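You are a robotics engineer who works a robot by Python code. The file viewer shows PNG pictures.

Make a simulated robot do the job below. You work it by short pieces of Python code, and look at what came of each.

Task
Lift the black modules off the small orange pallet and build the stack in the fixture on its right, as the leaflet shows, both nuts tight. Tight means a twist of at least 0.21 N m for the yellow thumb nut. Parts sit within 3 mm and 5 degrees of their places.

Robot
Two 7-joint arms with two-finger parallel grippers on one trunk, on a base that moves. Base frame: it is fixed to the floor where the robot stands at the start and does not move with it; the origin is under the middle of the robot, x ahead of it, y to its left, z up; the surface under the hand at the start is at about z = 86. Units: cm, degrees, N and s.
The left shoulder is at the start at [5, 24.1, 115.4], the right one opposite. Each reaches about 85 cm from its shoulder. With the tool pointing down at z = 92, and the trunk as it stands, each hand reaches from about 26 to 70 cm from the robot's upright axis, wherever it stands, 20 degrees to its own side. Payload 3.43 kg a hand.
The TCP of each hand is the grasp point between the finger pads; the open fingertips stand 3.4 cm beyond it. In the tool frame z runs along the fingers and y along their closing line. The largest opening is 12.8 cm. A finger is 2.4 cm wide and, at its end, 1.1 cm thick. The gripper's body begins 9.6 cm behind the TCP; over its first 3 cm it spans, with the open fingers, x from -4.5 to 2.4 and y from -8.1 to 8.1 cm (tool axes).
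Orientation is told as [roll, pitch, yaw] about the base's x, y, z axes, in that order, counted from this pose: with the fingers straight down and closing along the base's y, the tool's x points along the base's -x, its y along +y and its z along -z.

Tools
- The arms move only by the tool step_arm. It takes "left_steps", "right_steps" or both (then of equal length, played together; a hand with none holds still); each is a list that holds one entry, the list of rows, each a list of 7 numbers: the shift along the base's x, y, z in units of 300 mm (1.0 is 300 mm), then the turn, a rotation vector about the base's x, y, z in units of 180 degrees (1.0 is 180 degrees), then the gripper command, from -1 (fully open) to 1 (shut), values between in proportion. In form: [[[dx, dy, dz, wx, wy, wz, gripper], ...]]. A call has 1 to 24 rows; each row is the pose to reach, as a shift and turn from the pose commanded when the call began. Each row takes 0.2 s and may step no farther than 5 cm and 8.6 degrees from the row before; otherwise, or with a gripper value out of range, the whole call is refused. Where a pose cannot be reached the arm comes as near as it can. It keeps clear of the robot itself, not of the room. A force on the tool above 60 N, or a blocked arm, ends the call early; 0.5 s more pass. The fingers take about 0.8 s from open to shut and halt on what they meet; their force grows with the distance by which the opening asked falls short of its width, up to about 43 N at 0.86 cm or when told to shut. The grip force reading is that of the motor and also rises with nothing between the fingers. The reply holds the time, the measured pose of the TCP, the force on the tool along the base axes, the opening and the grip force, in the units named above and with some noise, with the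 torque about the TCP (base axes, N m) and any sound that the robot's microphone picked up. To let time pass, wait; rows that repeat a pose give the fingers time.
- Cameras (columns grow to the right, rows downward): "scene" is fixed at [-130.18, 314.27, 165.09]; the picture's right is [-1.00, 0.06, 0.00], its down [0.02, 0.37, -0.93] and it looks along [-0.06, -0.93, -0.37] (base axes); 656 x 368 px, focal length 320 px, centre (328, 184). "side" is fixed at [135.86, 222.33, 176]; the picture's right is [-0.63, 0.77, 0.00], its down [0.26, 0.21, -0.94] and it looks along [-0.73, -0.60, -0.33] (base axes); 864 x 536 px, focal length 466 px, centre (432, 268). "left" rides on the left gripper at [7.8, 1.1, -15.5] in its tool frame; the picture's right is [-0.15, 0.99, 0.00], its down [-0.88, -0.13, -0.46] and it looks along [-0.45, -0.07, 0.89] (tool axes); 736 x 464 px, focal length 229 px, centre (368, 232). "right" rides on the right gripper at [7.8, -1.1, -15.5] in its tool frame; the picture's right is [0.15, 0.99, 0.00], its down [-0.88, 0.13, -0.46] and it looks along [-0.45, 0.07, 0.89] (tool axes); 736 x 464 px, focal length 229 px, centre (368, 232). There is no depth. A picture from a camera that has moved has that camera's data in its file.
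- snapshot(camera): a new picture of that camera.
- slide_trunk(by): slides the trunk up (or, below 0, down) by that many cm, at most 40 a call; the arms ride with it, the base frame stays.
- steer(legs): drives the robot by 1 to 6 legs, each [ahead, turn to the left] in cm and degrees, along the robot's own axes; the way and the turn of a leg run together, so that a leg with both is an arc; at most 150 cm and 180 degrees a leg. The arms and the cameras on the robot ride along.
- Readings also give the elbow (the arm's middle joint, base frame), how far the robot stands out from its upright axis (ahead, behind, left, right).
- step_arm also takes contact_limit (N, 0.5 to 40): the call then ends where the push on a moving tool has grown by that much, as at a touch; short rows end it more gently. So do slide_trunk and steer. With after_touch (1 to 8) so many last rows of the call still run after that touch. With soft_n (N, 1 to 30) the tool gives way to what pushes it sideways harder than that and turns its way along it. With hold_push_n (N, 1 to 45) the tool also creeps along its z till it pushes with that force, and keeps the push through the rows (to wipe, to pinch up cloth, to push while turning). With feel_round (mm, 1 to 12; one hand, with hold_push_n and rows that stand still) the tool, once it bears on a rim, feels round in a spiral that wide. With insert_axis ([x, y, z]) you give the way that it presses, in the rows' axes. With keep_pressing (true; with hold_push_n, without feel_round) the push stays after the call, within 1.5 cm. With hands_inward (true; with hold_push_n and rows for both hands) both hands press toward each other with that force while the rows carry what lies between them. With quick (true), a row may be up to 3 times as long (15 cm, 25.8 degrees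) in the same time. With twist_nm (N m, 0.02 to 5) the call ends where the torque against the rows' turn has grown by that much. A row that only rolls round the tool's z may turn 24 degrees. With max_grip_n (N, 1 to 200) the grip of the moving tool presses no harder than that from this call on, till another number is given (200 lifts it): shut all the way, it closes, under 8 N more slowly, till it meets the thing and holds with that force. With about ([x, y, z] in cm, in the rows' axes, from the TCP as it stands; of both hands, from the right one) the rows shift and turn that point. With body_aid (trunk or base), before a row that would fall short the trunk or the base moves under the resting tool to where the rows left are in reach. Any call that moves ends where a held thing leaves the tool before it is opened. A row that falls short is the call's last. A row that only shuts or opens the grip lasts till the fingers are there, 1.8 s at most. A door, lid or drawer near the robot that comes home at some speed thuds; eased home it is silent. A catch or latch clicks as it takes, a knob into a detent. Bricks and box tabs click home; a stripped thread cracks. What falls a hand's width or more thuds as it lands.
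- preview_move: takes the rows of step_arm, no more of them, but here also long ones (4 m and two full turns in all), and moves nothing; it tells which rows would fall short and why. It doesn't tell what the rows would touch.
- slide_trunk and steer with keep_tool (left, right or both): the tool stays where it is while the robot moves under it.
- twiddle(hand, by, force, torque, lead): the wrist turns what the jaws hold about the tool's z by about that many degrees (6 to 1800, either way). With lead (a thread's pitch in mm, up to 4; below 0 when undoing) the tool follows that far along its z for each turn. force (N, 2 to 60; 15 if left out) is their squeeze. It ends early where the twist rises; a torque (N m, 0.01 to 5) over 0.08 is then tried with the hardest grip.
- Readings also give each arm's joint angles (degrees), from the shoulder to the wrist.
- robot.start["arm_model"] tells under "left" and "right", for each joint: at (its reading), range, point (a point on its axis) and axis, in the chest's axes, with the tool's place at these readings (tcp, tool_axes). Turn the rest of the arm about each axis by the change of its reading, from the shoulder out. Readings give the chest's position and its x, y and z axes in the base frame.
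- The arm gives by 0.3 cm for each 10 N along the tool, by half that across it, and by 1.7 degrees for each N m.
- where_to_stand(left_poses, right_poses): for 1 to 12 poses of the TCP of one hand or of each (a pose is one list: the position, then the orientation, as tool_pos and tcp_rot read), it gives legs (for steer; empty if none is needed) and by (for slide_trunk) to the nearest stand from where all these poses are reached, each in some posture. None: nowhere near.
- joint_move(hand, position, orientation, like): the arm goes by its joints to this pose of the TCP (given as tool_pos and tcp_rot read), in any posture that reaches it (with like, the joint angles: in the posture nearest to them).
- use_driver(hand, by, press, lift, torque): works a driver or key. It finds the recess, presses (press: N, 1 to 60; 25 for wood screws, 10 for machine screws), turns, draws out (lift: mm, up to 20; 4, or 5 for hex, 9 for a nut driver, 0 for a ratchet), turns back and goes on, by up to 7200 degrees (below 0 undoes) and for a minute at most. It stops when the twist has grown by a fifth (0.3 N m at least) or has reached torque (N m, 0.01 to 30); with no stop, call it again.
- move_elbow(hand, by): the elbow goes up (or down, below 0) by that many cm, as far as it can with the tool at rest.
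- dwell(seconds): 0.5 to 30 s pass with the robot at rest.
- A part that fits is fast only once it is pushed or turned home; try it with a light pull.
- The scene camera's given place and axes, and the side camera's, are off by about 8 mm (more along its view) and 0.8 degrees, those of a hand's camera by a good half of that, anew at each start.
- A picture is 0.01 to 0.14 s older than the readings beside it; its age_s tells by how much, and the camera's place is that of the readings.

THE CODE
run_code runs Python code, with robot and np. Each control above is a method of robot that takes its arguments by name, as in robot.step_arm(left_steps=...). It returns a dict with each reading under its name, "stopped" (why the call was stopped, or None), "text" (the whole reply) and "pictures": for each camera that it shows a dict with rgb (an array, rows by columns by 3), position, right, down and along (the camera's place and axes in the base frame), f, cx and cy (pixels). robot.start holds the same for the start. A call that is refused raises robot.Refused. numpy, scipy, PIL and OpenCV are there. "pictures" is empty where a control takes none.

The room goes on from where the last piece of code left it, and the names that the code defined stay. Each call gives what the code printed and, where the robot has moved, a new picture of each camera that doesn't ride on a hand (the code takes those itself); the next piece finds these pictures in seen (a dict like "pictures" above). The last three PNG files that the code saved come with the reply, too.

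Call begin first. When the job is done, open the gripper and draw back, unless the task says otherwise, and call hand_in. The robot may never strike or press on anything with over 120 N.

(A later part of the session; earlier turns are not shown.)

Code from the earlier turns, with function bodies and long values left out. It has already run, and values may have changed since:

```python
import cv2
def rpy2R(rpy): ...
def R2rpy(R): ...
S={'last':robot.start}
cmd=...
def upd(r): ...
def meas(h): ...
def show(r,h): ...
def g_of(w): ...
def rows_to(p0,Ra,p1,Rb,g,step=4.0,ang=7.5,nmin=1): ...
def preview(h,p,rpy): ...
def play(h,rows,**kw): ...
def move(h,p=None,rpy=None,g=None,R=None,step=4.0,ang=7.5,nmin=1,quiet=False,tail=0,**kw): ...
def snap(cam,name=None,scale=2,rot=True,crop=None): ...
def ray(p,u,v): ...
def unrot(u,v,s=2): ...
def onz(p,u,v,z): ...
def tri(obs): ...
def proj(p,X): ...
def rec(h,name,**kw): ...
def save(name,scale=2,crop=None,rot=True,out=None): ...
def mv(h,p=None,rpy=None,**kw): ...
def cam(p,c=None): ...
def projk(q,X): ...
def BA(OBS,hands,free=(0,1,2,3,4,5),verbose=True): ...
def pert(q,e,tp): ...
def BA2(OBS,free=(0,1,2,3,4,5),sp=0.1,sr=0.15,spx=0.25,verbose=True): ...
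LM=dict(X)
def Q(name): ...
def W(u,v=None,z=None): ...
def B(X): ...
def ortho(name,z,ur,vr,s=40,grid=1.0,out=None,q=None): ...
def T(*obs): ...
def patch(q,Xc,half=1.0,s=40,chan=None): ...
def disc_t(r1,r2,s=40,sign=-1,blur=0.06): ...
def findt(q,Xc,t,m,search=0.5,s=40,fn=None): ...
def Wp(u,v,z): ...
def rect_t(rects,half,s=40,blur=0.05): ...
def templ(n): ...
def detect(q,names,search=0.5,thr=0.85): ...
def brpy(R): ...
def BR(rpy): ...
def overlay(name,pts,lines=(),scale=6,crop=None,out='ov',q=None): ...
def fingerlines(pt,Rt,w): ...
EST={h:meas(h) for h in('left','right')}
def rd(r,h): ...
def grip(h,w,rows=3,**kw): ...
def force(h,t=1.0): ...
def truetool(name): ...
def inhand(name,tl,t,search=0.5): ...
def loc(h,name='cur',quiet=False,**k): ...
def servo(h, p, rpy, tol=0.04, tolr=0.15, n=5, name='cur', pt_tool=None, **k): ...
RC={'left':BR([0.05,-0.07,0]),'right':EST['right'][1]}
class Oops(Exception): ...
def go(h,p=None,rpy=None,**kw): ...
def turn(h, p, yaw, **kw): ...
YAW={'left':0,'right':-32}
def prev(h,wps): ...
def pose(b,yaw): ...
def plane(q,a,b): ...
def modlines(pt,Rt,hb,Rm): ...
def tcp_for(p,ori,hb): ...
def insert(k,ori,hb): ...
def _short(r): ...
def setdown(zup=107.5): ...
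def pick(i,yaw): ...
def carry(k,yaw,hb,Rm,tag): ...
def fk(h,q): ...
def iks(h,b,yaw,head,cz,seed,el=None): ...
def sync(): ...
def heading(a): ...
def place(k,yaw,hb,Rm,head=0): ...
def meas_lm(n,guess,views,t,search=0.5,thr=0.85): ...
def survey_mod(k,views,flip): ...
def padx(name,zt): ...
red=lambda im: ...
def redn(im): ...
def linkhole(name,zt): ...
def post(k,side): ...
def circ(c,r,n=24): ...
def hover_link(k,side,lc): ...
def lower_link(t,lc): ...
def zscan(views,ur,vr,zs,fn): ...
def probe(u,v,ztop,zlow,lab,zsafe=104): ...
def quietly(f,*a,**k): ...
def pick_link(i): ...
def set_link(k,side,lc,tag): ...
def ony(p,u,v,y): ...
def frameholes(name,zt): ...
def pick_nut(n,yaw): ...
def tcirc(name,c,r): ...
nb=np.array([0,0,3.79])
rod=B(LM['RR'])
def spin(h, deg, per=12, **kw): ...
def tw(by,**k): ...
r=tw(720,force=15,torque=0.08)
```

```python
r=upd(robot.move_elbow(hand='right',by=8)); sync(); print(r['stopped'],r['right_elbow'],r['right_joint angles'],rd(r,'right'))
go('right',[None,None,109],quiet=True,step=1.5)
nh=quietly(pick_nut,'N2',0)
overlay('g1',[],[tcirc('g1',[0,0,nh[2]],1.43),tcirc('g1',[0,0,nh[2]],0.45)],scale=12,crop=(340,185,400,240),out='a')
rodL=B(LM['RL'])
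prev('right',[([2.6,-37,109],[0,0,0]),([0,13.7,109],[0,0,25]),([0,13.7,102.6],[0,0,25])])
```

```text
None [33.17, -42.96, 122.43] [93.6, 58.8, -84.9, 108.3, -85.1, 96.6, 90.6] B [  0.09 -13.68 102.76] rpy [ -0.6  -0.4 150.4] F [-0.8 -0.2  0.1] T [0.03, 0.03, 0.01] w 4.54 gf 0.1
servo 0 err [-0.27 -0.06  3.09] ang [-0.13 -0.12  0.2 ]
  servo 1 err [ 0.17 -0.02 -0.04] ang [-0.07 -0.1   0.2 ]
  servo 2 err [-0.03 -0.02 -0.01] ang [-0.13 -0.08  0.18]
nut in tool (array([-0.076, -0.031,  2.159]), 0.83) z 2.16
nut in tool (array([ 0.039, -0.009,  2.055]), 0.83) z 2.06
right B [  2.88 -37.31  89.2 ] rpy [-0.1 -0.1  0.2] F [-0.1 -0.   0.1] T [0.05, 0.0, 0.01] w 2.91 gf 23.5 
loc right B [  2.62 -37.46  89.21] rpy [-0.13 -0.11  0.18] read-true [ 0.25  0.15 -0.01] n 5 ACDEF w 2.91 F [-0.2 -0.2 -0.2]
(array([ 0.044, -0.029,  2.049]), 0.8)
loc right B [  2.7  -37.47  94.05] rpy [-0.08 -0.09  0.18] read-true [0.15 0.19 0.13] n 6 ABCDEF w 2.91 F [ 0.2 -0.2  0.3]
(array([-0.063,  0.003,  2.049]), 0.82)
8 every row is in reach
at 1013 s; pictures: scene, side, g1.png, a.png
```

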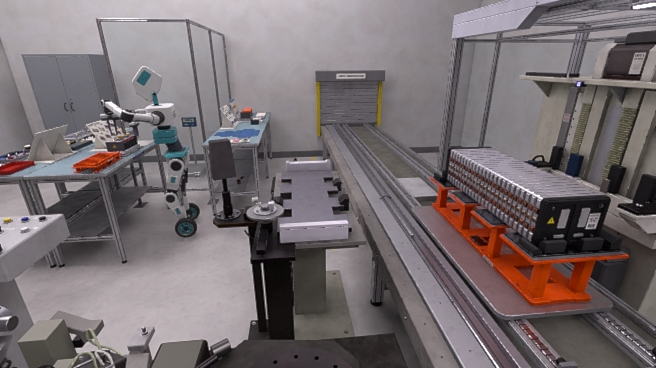

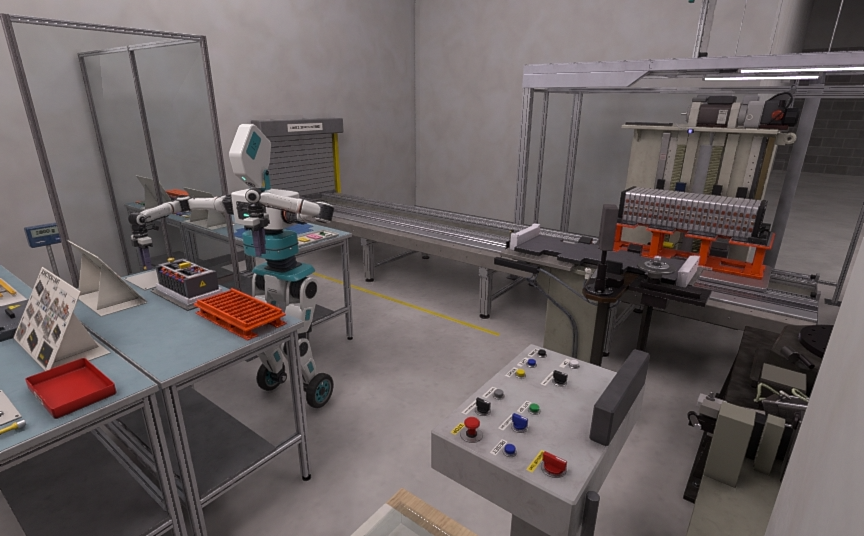

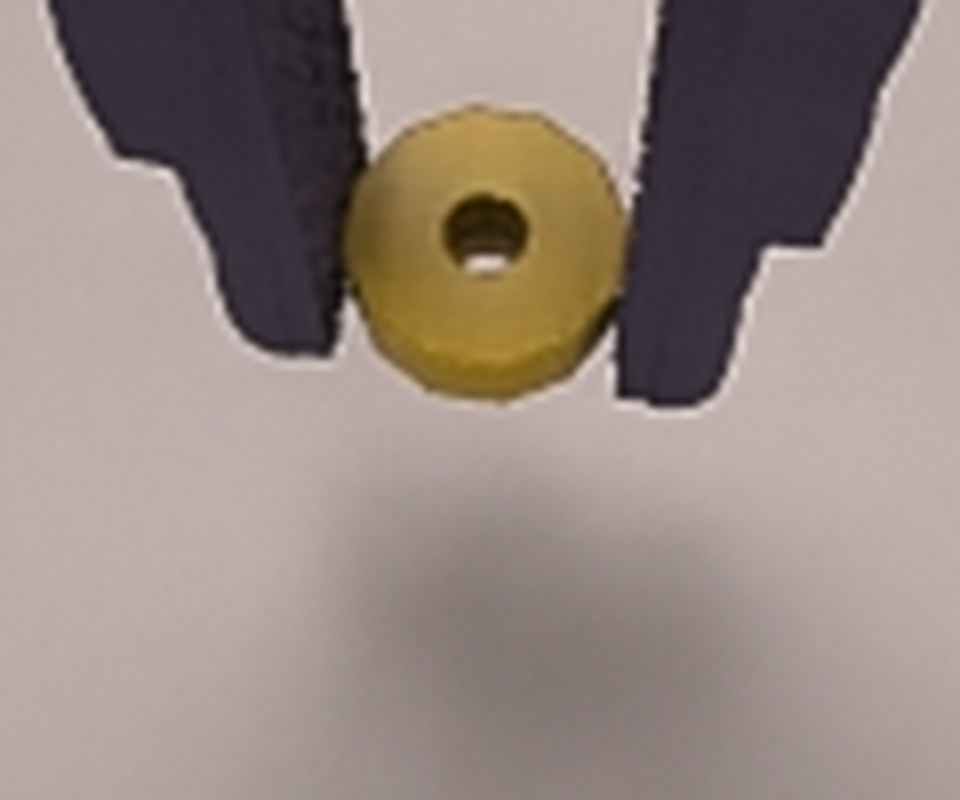

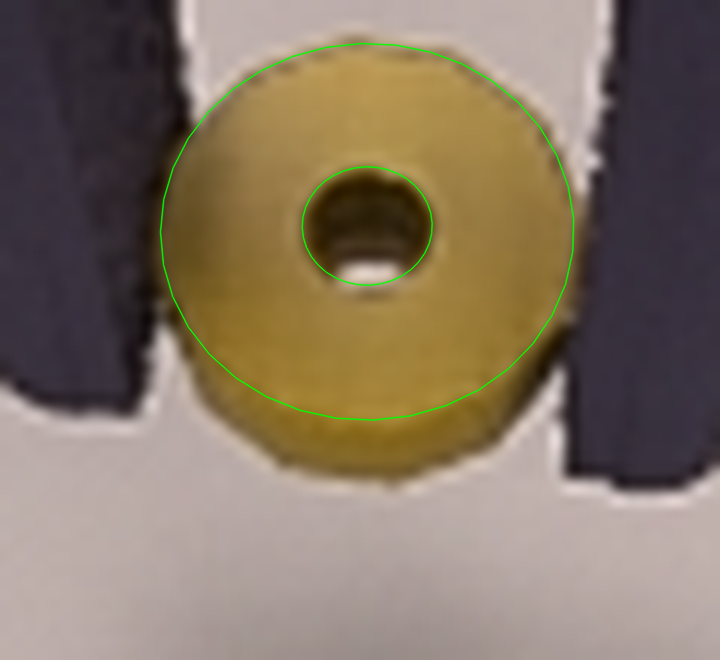

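```python
nb=np.array([0.035,-0.01,3.65])
go('right',[None,None,109],quiet=True)
turn('right',[rodL[0],rodL[1],108.5],25,quiet=True)
servo('right',[rodL[0],rodL[1],101.5],[0,0,25],pt_tool=nb,tolr=0.5,tol=0.04,n=6)
r=quietly(go,'right',tcp_for([rodL[0],rodL[1],99.3],[0,0,25],nb),step=0.12,contact_limit=3)
loc('right',scale=8,crop=(310,150,430,250)); pt,Rt=EST['right']; bb=B(pt+Rt@nb); print('nut bottom',bb.round(2),S['last']['right_joint angles'])
assert bb[2]<99.7
for i in range(3):
    r=spin('right',90,per=10,hold_push_n=5,twist_nm=0.15)
    loc('right',out=False); pt,Rt=EST['right']; print('  nut bottom',B(pt+Rt@nb).round(3),S['last']['right_ft_torque'])
    if r['stopped']: break
save('cur',scale=8,crop=(310,150,430,250),out='b')
```

```text
servo 0 err [0.19 0.02 3.3 ] ang [-0.03  0.11  0.09]
  servo 1 err [-0.2  -0.04  0.1 ] ang [-0.03  0.05  0.11]
  servo 2 err [ 0.04  0.1  -0.06] ang [-0.05  0.09  0.13]
  servo 3 err [ 0.04 -0.01  0.04] ang [-0.06  0.14  0.1 ]
  servo 4 err [0.03 0.01 0.03] ang [-0.07  0.12  0.11]
right B [ -0.07  13.79 103.06] rpy [ 0.   0.1 25.2] F [-0.2  0.2 -0.4] T [-0.03, 0.0, 0.01] w 2.91 gf 22.8 
loc right B [  0.01  13.75 103.03] rpy [-0.02 -0.07 25.08] read-true [-0.09  0.05  0.03] n 12 G w 2.91 F [ 1.4  1.4 -0. ]
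nut bottom [-0.01 13.72 99.38] [93.6, 10.7, -85.4, 79.1, -87.5, 95.8, -125.6]
B [ -0.11  13.75 103.02] rpy [  0.3  -0.1 -64.9] F [2.1 1.4 3.4] T [-0.07, 0.05, -0.01] w 2.91 gf 23.6 None ["right joints allow a turn about the tool's z of: [210.0, -130.0]"]
loc right B [  0.02  13.72 103.  ] rpy [  0.38  -0.01 -64.89] read-true [-0.13  0.03  0.02] n 7 GH w 2.91 F [2.6 1.9 3.6]
  nut bottom [ 0.016 13.758 99.353] [-0.1, 0.01, 0.04]
B [  0.02  13.83 103.04] rpy [   0.1    0.1 -154.4] F [0.3 1.4 4.9] T [-0.02, -0.04, 0.02] w 2.91 gf 24.0 None ["right joints allow a turn about the tool's z of: [120.0, -220.0]"]
loc right B [ -0.    13.7  102.95] rpy [   0.07    0.17 -154.97] read-true [0.01 0.13 0.09] n 15 CDFGH w 2.91 F [1.  1.  5.2]
  nut bottom [ 0.039 13.725 99.299] [-0.04, -0.03, 0.07]
B [  0.03  13.86 102.99] rpy [ -0.4  -0.2 115.5] F [0.7 1.2 4.6] T [-0.03, -0.08, 0.06] w 2.91 gf 23.8 None ["right joints allow a turn about the tool's z of: [30.0, -310.0]"]
loc right B [ -0.02  13.72 102.93] rpy [ -0.27  -0.23 115.46] read-true [0.05 0.13 0.06] n 9 H w 2.91 F [1.7 1.8 3.6]
  nut bottom [ 0.017 13.709 99.278] [0.02, -0.14, 0.03]
at 1036 s; pictures: scene, side, cur.png, b.png
```

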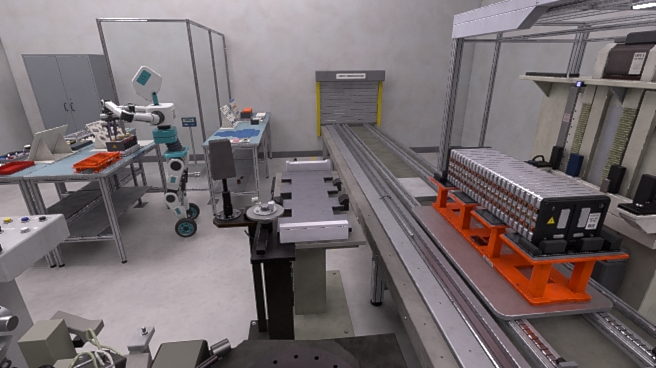

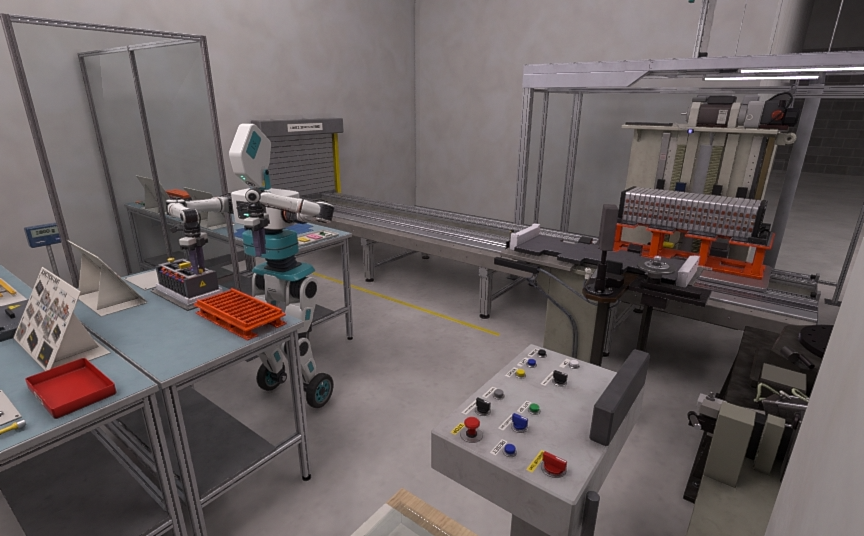

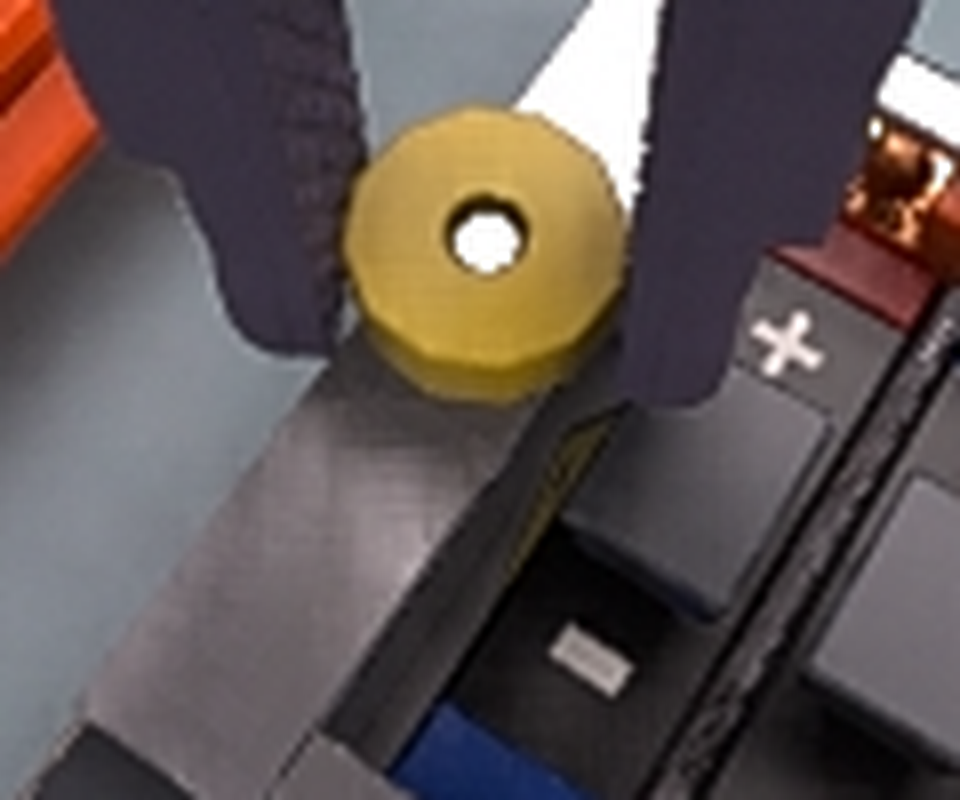

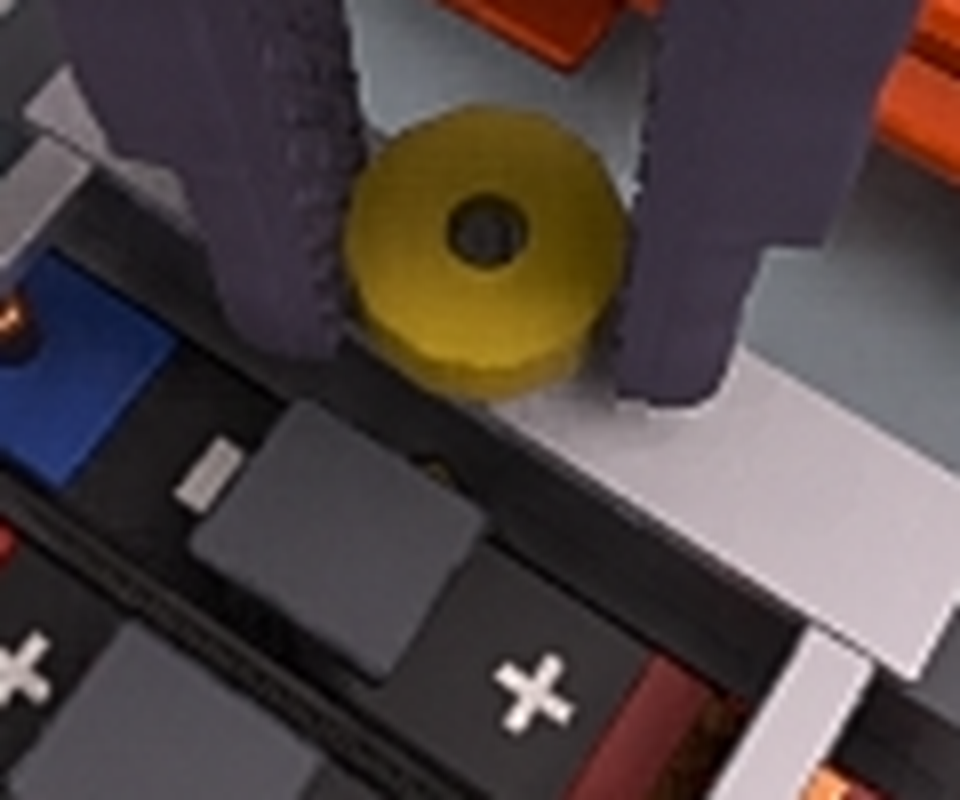

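```python
go('right',[None,None,B(EST['right'][0])[2]+0.15],quiet=True,nmin=2)
grip('right',3.8,quiet=True)
turn('right',[rodL[0],rodL[1],103.1],-5,quiet=True)
servo('right',[rodL[0],rodL[1],103.08],[0,0,-5],tolr=0.5,tol=0.06,n=3)
r=tw(1440,force=15,torque=0.08)
loc('right',scale=8,crop=(310,150,430,250))
```

```text
servo 0 err [-0.03 -0.07 -0.22] ang [ 0.44  0.1  -0.53]
  servo 1 err [-0.02  0.09  0.03] ang [ 0.47  0.09 -0.55]
  servo 2 err [ 0.05 -0.04  0.02] ang [ 0.46  0.12 -0.55]
  servo 3 err [ 0.04 -0.03  0.03] ang [ 0.46  0.11 -0.55]
B [ -0.01  13.8  102.84] rpy [ -0.6   0.  173.4] F [0.1 0.  0.1] T [-0.01, -0.02, -0.01] w 4.40 gf 0.1 the twist at the wrist rose to the torque asked for ['fingers rolled: 1102.0', 'strokes: 8', 'stopped: the twist at the wrist rose to the torque asked for']
{'left': 114.8, 'right': np.float64(-186.55)} [92.7, 11.2, -84.8, 79.7, -88.4, 95.5, 86.2]
loc right B [  0.01  13.68 102.67] rpy [ -0.58   0.07 173.43] read-true [-0.02  0.12  0.17] n 15 CFGH w 4.4 F [ 0.  -0.1  0.6]
at 1123 s; pictures: scene, side, cur.png
```

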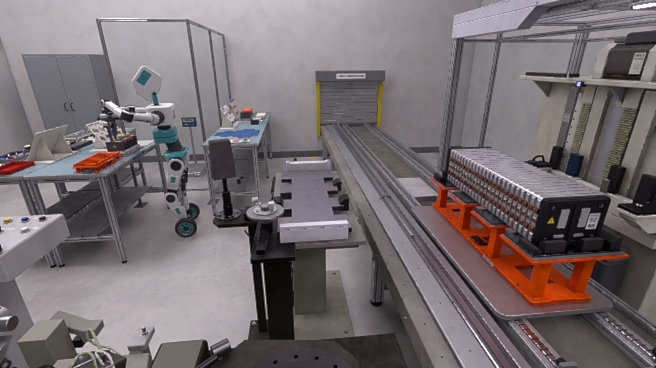

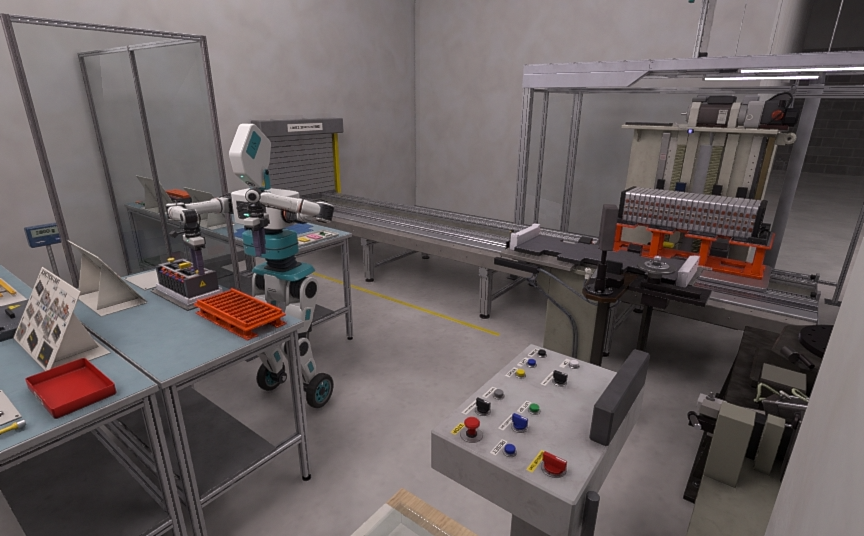

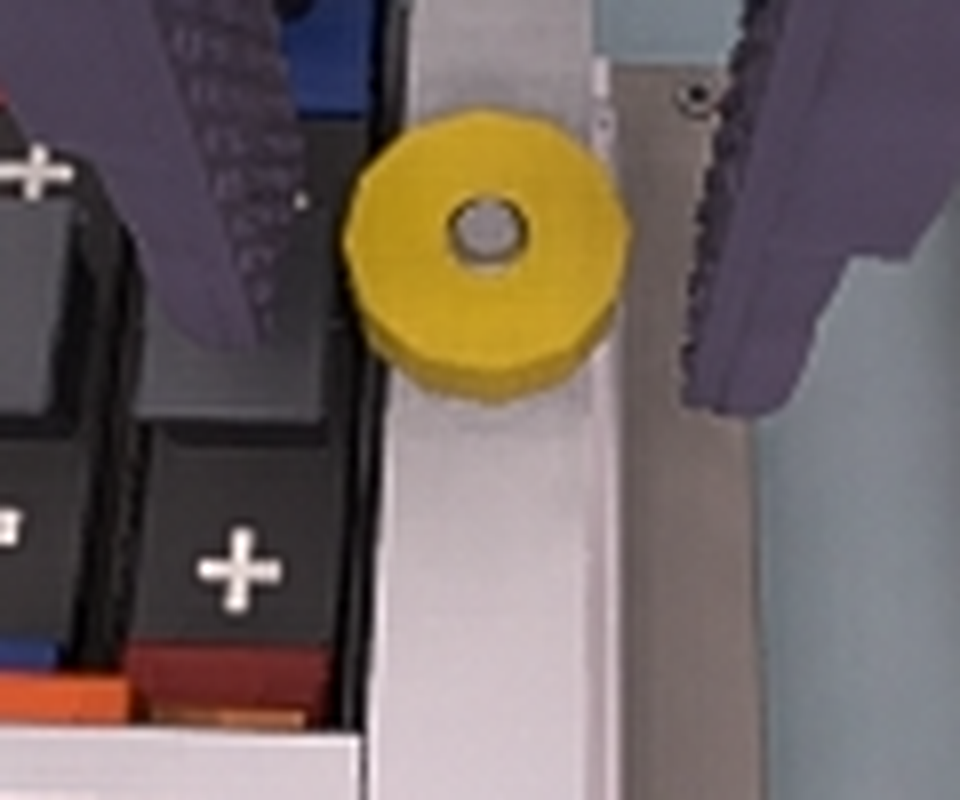

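```python
def nutphase(name,c,z=100.5):
    q=Q(name); th=np.radians(np.arange(0,360,2.)); rs=np.arange(1.1,1.75,0.01)
    T_,R_=np.meshgrid(th,rs,indexing='ij'); P=W(np.stack([c[0]+R_*np.cos(T_),c[1]+R_*np.sin(T_),0*R_+z],-1))
    uv=projk(q,P).astype(np.float32)-.5; im=cv2.remap(q['rgb'].astype(np.float32),uv[...,0],uv[...,1],cv2.INTER_CUBIC)
    y=np.clip((im[...,1]-im[...,2])/(im[...,1]+20)/0.6,0,1); rad=rs[0]+y.sum(1)*0.01
    cd=B(q['position'])[:2]-c[:2]; away=(np.cos(th)*cd[0]+np.sin(th)*cd[1])/np.linalg.norm(cd)<0.1
    A=np.stack([np.ones_like(th),np.cos(th),np.sin(th),np.cos(2*th),np.sin(2*th),np.cos(12*th),np.sin(12*th)],1)
    x=np.linalg.lstsq(A[away],rad[away],rcond=None)[0]
    vert=np.degrees(np.arctan2(x[6],x[5]))/12
    return (vert+15)%30, np.hypot(x[5],x[6])   # flat normal angle (mod 30), amplitude
def tz(n=4):
    v=[];F=[]
    for i in range(n):
        d=upd(robot.dwell(seconds=0.5)); v.append(d['right_ft_torque'][2]); F.append(d['right_mean force'])
    return float(np.mean(v)),np.mean(F,0).round(1)
ph,amp=nutphase('cur',rodL); print('flats',ph,amp)
yaw=ph-60
turn('right',[rodL[0],rodL[1],102.7],yaw,quiet=True)
servo('right',[rodL[0],rodL[1],102.65],[0,0,yaw],tolr=0.7,tol=0.05,n=4)
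print('flats',nutphase('cur',rodL),brpy(EST['right'][1]).round(1))
print('zero',tz(6))
grip('right',0,max_grip_n=200,rows=4)
print('gripped',tz(4))
for i in range(6):
    r=quietly(spin,'right',2.0,per=0.5,twist_nm=0.2); t_,F=tz(4); print('   Tz %.3f'%t_,F)
    if t_>0.26: break
```

```text
flats 22.159364679316983 0.01229151839338259
  servo 0 err [0.   0.07 0.03] ang [ 0.04 -0.17 -0.03]
  servo 1 err [ 0.   -0.05  0.01] ang [ 0.05 -0.15 -0.05]
flats (np.float64(19.236682771200424), np.float64(0.009569009968194375)) [  0.1  -0.1 -37.9]
zero (0.0016666666666666663, array([ 0.1,  0.1, -0. ]))
right B [  0.05  13.77 102.77] rpy [  0.3  -0.2 -37.9] F [1.1 0.3 0.1] T [0.01, 0.03, 0.04] w 2.85 gf 42.6 | stop: None 
gripped (0.015000000000000001, array([2.6, 0.2, 0.1]))
B [  0.05  13.77 102.77] rpy [  0.2  -0.1 -39.6] F [ 0.6  2.9 -0.1] T [-0.08, 0.01, 0.09] w 2.85 gf 43.1 None ["right joints allow a turn about the tool's z of: [230.0, -110.0]"]
   Tz 0.025 [0.7 2.7 0.2]
B [  0.04  13.77 102.77] rpy [  0.3  -0.2 -41.8] F [2.  0.5 1.2] T [0.05, 0.01, 0.12] w 2.85 gf 42.7 None ["right joints allow a turn about the tool's z of: [230.0, -110.0]"]
   Tz 0.060 [2.2 0.9 0.1]
B [  0.04  13.77 102.77] rpy [  0.1  -0.2 -43.4] F [ 1.3  0.2 -0.5] T [-0.03, 0.01, 0.11] w 2.85 gf 43.0 None ["right joints allow a turn about the tool's z of: [230.0, -110.0]"]
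   Tz 0.058 [ 0.2 -0.   0.1]
B [  0.04  13.77 102.77] rpy [  0.   -0.2 -45.6] F [ 0.4 -1.1 -0.3] T [0.0, -0.02, 0.11] w 2.85 gf 42.6 None ["right joints allow a turn about the tool's z of: [230.0, -110.0]"]
   Tz 0.050 [0.5 0.1 0. ]
B [  0.04  13.77 102.77] rpy [ -0.   -0.1 -47.6] F [0.8 0.2 0.6] T [0.0, 0.01, 0.11] w 2.85 gf 43.4 None ["right joints allow a turn about the tool's z of: [220.0, -120.0]"]
   Tz 0.073 [ 0.   0.  -0.1]
B [  0.04  13.77 102.77] rpy [  0.1  -0.1 -49.6] F [ 0.1 -0.2  0.9] T [0.0, -0.03, 0.13] w 2.85 gf 43.0 None ["right joints allow a turn about the tool's z of: [220.0, -120.0]"]
   Tz 0.055 [-0.1  0.2  0. ]
at 1154 s; pictures: scene, side
```

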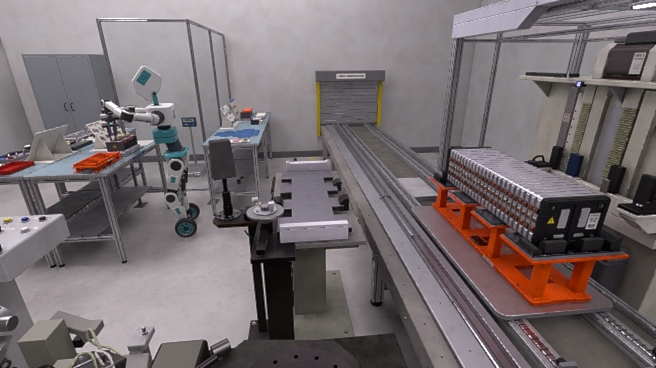

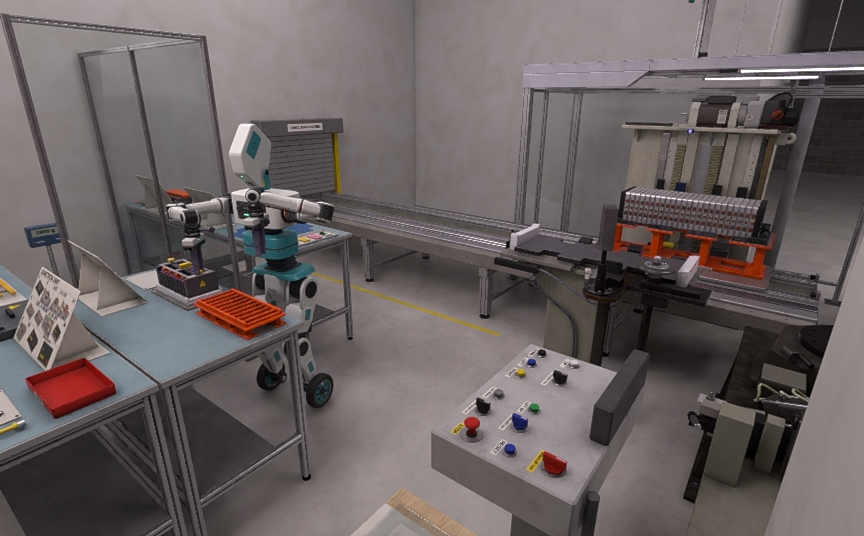

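```python
print(YAW)
print(tz(2))
```

```text
{'left': 114.8, 'right': np.float64(-49.55000000000001)}
(0.07500000000000001, array([ 0.4, -0.2,  0.1]))
at 1155 s; pictures: scene, side
```

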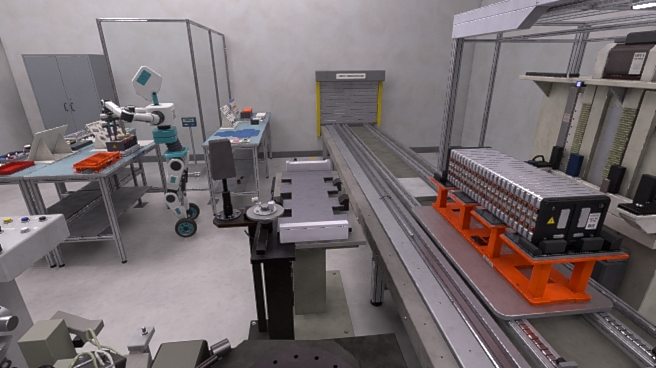

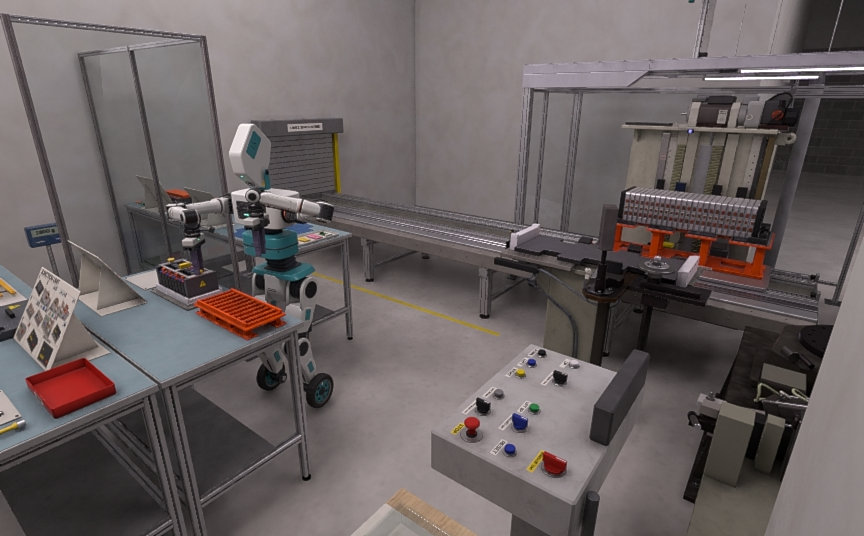

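```python
log=[]
for i in range(8):
    r=quietly(spin,'right',4,per=2) if False else spin('right',4,per=2)
    t=r['right_ft_torque'][2]
    log.append((round(float(YAW['right']),1),t))
    if t>0.24 or r['stopped']: break
print(log)
```

```text
B [  0.04  13.76 102.77] rpy [  0.1  -0.1 -53.6] F [ 2.1 -0.7  0. ] T [0.0, -0.03, 0.14] w 2.85 gf 43.1 None ["right joints allow a turn about the tool's z of: [220.0, -120.0]"]
B [  0.03  13.76 102.77] rpy [  0.1  -0.1 -57.6] F [0.5 0.9 0.7] T [0.04, -0.03, 0.14] w 2.85 gf 43.0 None ["right joints allow a turn about the tool's z of: [210.0, -130.0]"]
B [  0.03  13.76 102.77] rpy [ -0.1  -0.1 -61.5] F [3.3 0.2 0.1] T [0.02, 0.03, 0.13] w 2.85 gf 43.0 None ["right joints allow a turn about the tool's z of: [210.0, -130.0]"]
B [  0.02  13.76 102.77] rpy [  0.1  -0.2 -65.6] F [ 2.8  2.2 -0.2] T [-0.07, 0.01, 0.15] w 2.85 gf 42.7 None ["right joints allow a turn about the tool's z of: [210.0, -130.0]"]
B [  0.02  13.76 102.77] rpy [  0.2  -0.1 -69.4] F [1.7 2.4 0. ] T [-0.02, 0.01, 0.16] w 2.85 gf 43.0 None ["right joints allow a turn about the tool's z of: [200.0, -140.0]"]
B [  0.02  13.76 102.76] rpy [  0.1  -0.1 -73.6] F [-0.3  0.1  0.2] T [-0.01, -0.04, 0.03] w 2.85 gf 42.7 None ["right joints allow a turn about the tool's z of: [200.0, -140.0]"]
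B [  0.02  13.76 102.76] rpy [  0.1  -0.1 -77.2] F [-0.1 -0.1 -0.2] T [0.0, -0.01, 0.15] w 2.85 gf 42.9 None ["right joints allow a turn about the tool's z of: [190.0, -150.0]"]
B [  0.01  13.76 102.76] rpy [  0.1  -0.1 -81.5] F [-0.9 -1.3 -0.1] T [0.02, -0.04, 0.2] w 2.85 gf 42.7 None ["right joints allow a turn about the tool's z of: [190.0, -150.0]"]
[(-53.7, 0.14), (-57.6, 0.14), (-61.5, 0.13), (-65.6, 0.15), (-69.4, 0.16), (-73.7, 0.03), (-77.2, 0.15), (-81.5, 0.2)]
at 1161 s; pictures: scene, side
```

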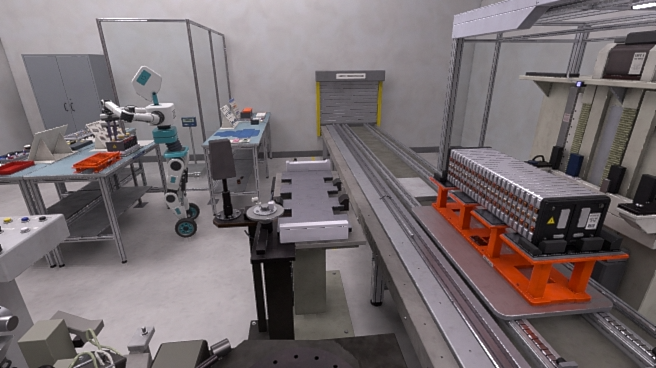

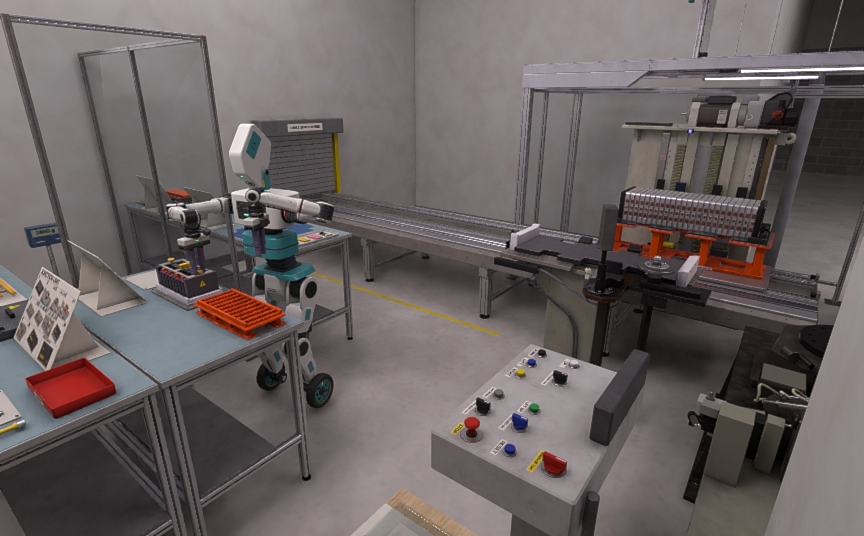

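```python
def tighten(n,lim=0.28,step=4):
    out=[]
    for i in range(n):
        r=quietly(spin,'right',step) if False else None
        import io,contextlib
        with contextlib.redirect_stdout(io.StringIO()):
            r=spin('right',step,per=2)
        t=r['right_ft_torque'][2]
        out.append((round(float(YAW['right']),1),t,r['right_grip_width'],r['right_ft_force'][2] if 'right_ft_force' in r else None))
        if r['stopped'] or 'crack' in r['text'].lower() or 'sound' in r['text'].lower(): print(r['text']); break
        ts=[o[1] for o in out[-3:]]
        if t>lim+0.05 or (len(ts)==3 and np.median(ts)>=lim): break
    for o in out: print(o)
    return out
o=tighten(12)
```

```text
(-85.2, 0.22, 2.85, None)
(-89.3, 0.26, 2.85, None)
(-93.3, 0.21, 2.85, None)
(-97.4, 0.25, 2.85, None)
(-101.4, 0.24, 2.85, None)
(-105.3, 0.23, 2.85, None)
(-109.1, 0.28, 2.85, None)
(-113.1, 0.3, 2.85, None)
at 1166 s; pictures: scene, side
```

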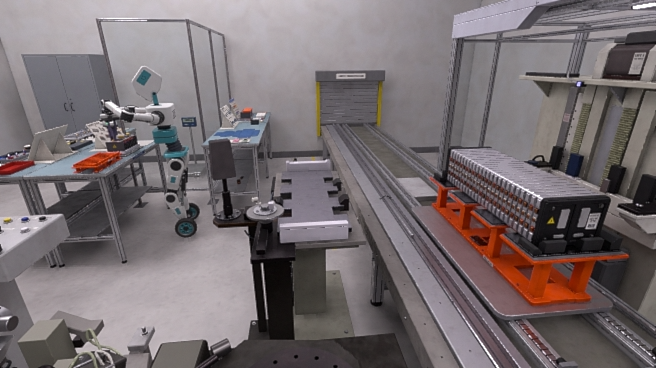

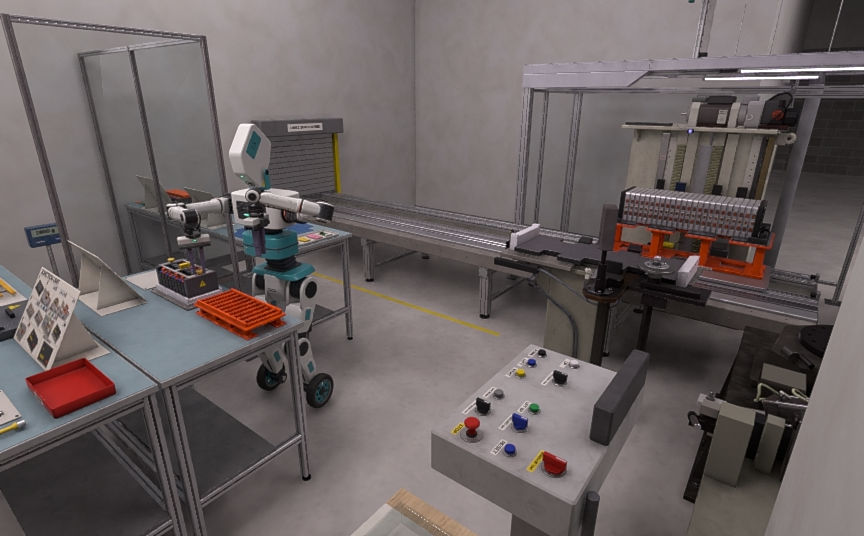

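```python
o=tighten(2,lim=0.30)
print(tz(2))
print(S['last']['text'])
loc('right','nutL_tight',scale=8,crop=(310,150,430,250))
```

```text
(-117.0, 0.24, 2.85, None)
(-121.5, 0.26, 2.85, None)
(0.15000000000000002, array([-0.8, -0. ,  0. ]))
time_s: 1168.0
left_tool_pos: [30.37, 36.33, 113.17]
left_tcp_rot: [-0.1, 0.1, 116.7]
left_wrist_force: [-0.5, -0.1, 0.4]
left_mean force: [0.34, 0.18, -0.33]
left_ft_torque: [0.01, -0.05, 0.04]
left_grip_width: 2.62
left_grip_force: 0.0
left_joint angles: [113.8, 62.8, -88.7, 114.3, -70.4, 105.7, -21.7]
left_elbow: [7.78, 53.92, 127.88]
right_tool_pos: [47.34, 10.03, 102.76]
right_tcp_rot: [0.1, 0.0, -119.9]
right_wrist_force: [0.0, 0.2, 0.6]
right_mean force: [-0.75, 0.05, -0.12]
right_ft_torque: [-0.02, -0.02, 0.1]
right_grip_width: 2.85
right_grip_force: 42.8
right_joint angles: [92.5, 10.6, -84.5, 79.1, -88.7, 96.4, 21.4]
right_elbow: [41.18, -19.19, 122.94]
trunk travel left (down, up): [-38.6, 1.5]
robot x, y, heading: [0.14, 0.03, 12.6]
stands out: [55.0, 28.0, 57.0, 34.0]
chest position: [-0.11, 0.08, 121.5]
chest axes: [[0.9748, 0.2229, -0.0002], [-0.2229, 0.9748, 0.0], [0.0002, 0.0, 1.0]]
loc right B [  0.    13.69 102.65] rpy [   0.07   -0.18 -121.81] read-true [-0.02  0.09  0.11] n 5 GH w 2.85 F [-0.9  0.2  0.3]
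at 1168 s; pictures: scene, side, nutL_tight.png
```

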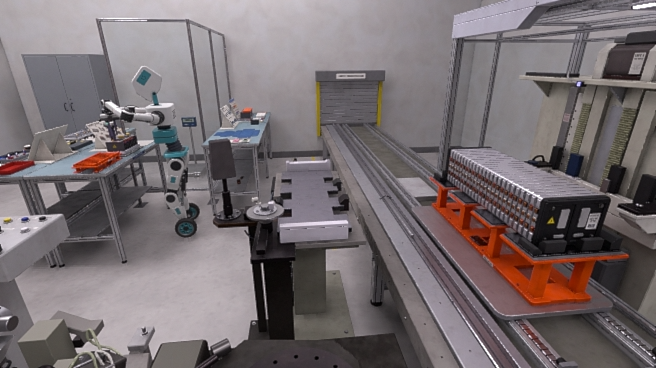

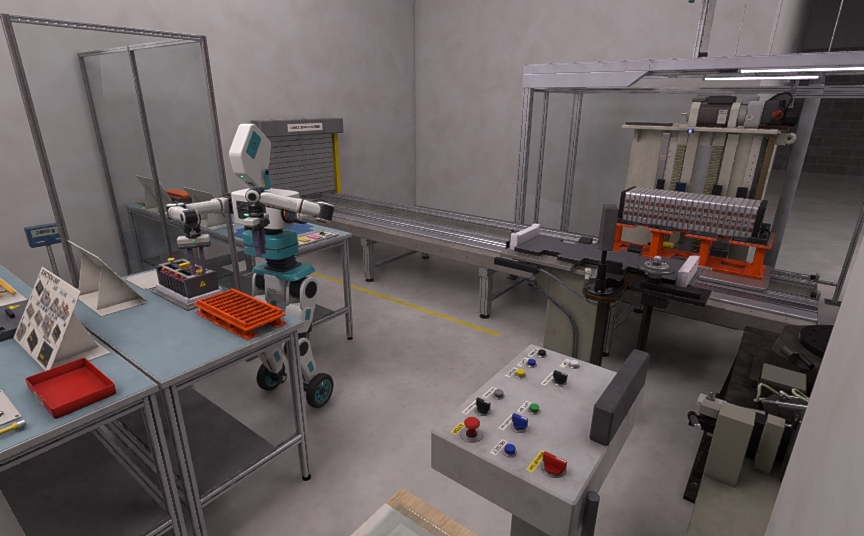

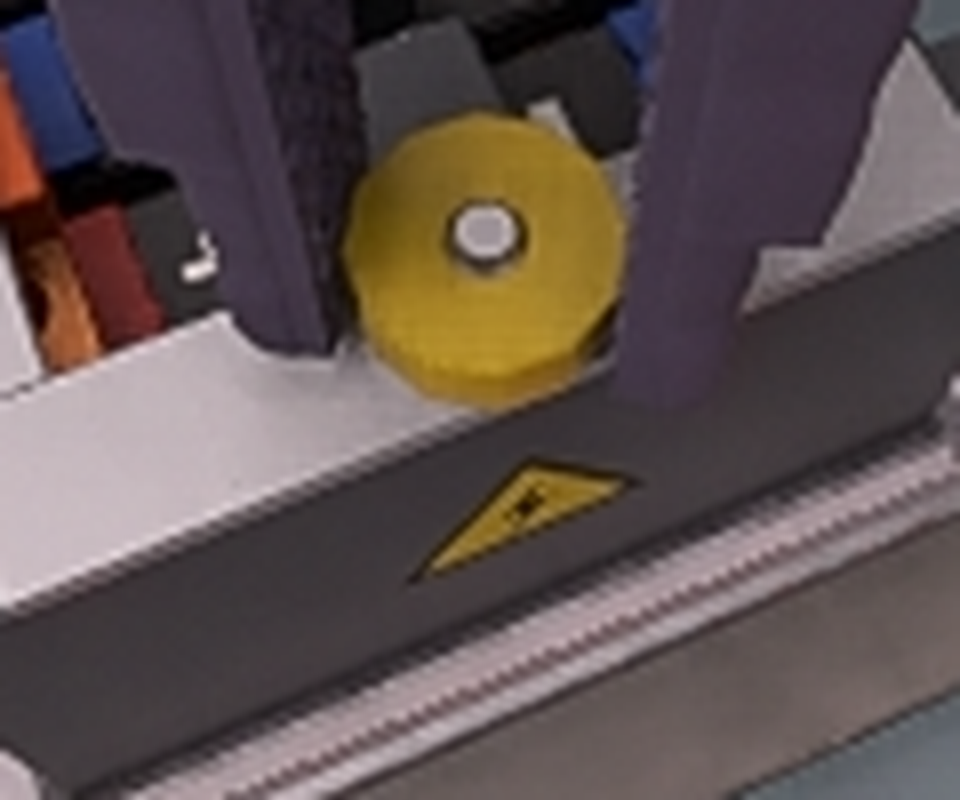

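```python
loc('right','a0',scale=8,crop=(310,150,430,250))
try: print('phase',nutphase('cur',rodL))
except Exception as e: print(e)
o=tighten(3,lim=0.32)
loc('right','a1',scale=8,crop=(310,150,430,250))
try: print('phase',nutphase('cur',rodL))
except Exception as e: print(e)
```

```text
loc right B [  0.01  13.69 102.65] rpy [   0.07   -0.18 -121.81] read-true [-0.02  0.09  0.11] n 5 GH w 2.85 F [-0.5  0.   0.1]
phase (np.float64(19.236682771200424), np.float64(0.009569009968194375))
(-125.2, 0.34, 2.85, None)
(-128.9, 0.32, 2.85, None)
(-133.2, 0.32, 2.85, None)
loc right B [ -0.    13.69 102.65] rpy [   0.07   -0.17 -133.57] read-true [-0.06  0.16  0.06] n 8 CFGH w 2.85 F [-0.8 -0.   0.4]
phase (np.float64(19.236682771200424), np.float64(0.009569009968194375))
at 1172 s; pictures: scene, side, a0.png, a1.png
```

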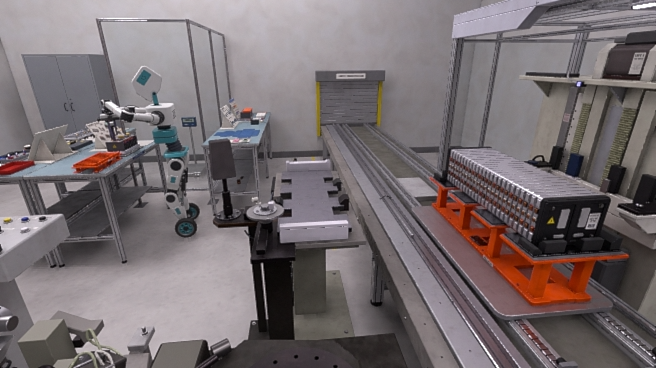

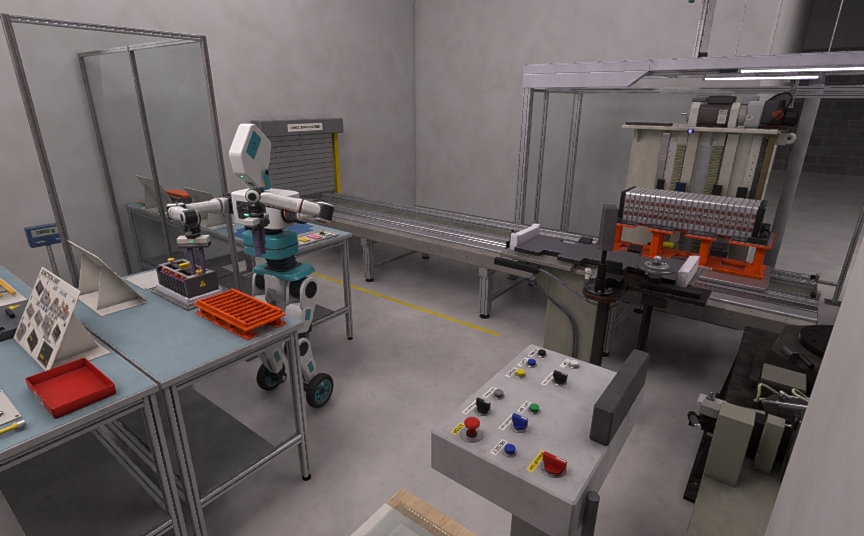

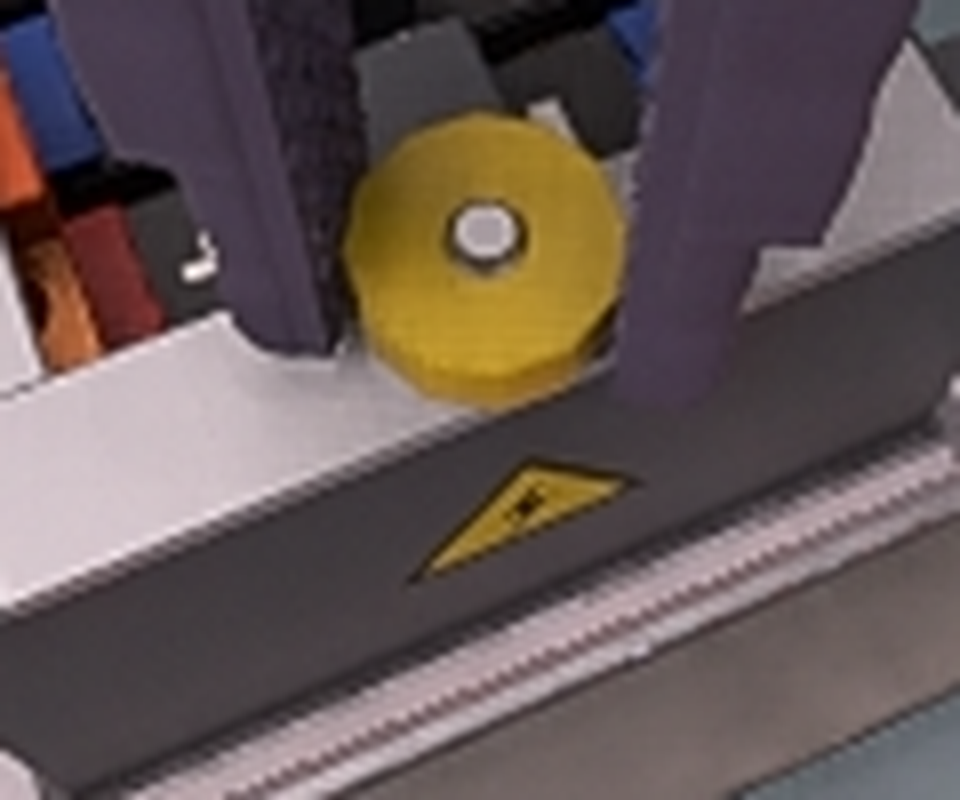

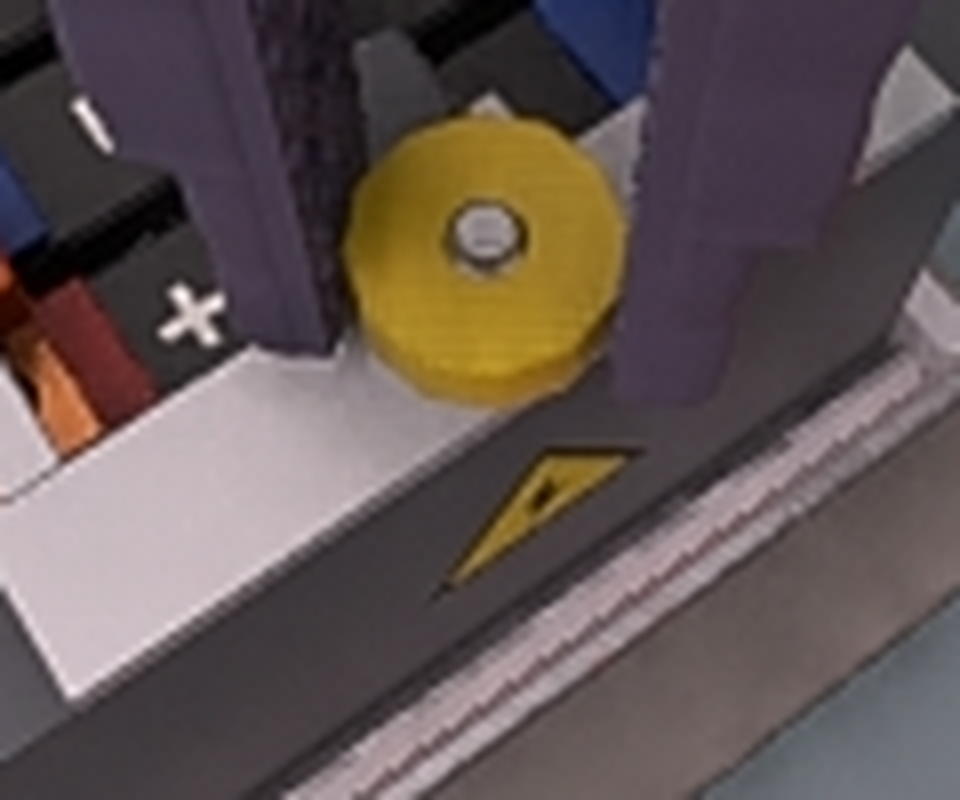

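```python
r=grip('right',4.2,rows=6)
print(rd(S['last'],'right'))
r=go('right',[None,None,109.5],contact_limit=8)
print(r['stopped'],YAW)
turn('right',[rod[0],rod[1],109.5],-60)
loc('right','cur',scale=4,crop=(250,120,490,320))
print(nutphase('cur',rod), rod)
```

```text
right B [ -0.06  13.86 102.71] rpy [   0.1   -0.1 -133.4] F [-0.1  0.1 -0.6] T [0.01, 0.02, -0.02] w 4.15 gf 0.1 | stop: None 
B [ -0.06  13.86 102.71] rpy [   0.1   -0.1 -133.4] F [-0.1  0.1 -0.6] T [0.01, 0.02, -0.02] w 4.15 gf 0.1
right B [ -0.03  13.74 109.6 ] rpy [   0.     0.  -133.5] F [0.1 0.1 0.4] T [-0.01, 0.0, 0.03] w 4.15 gf 0.1 | stop: None 
None {'left': 114.8, 'right': np.float64(-133.25)}
right B [  0.   -13.76 109.57] rpy [  0.1   0.5 -60.2] F [ 0.1  1.  -0.1] T [-0.01, 0.01, 0.01] w 4.15 gf 0.1 | stop: None 
loc right B [ -0.11 -13.83 109.54] rpy [ -0.06   0.26 -60.49] read-true [0.14 0.1  0.02] n 15 ABCE w 4.15 F [-0.   0.2 -0.1]
(np.float64(15.05701086634698), np.float64(0.015453642232758994)) [ -0.01400378 -13.69897589 100.70428356]
at 1180 s; pictures: scene, side, cur.png
```

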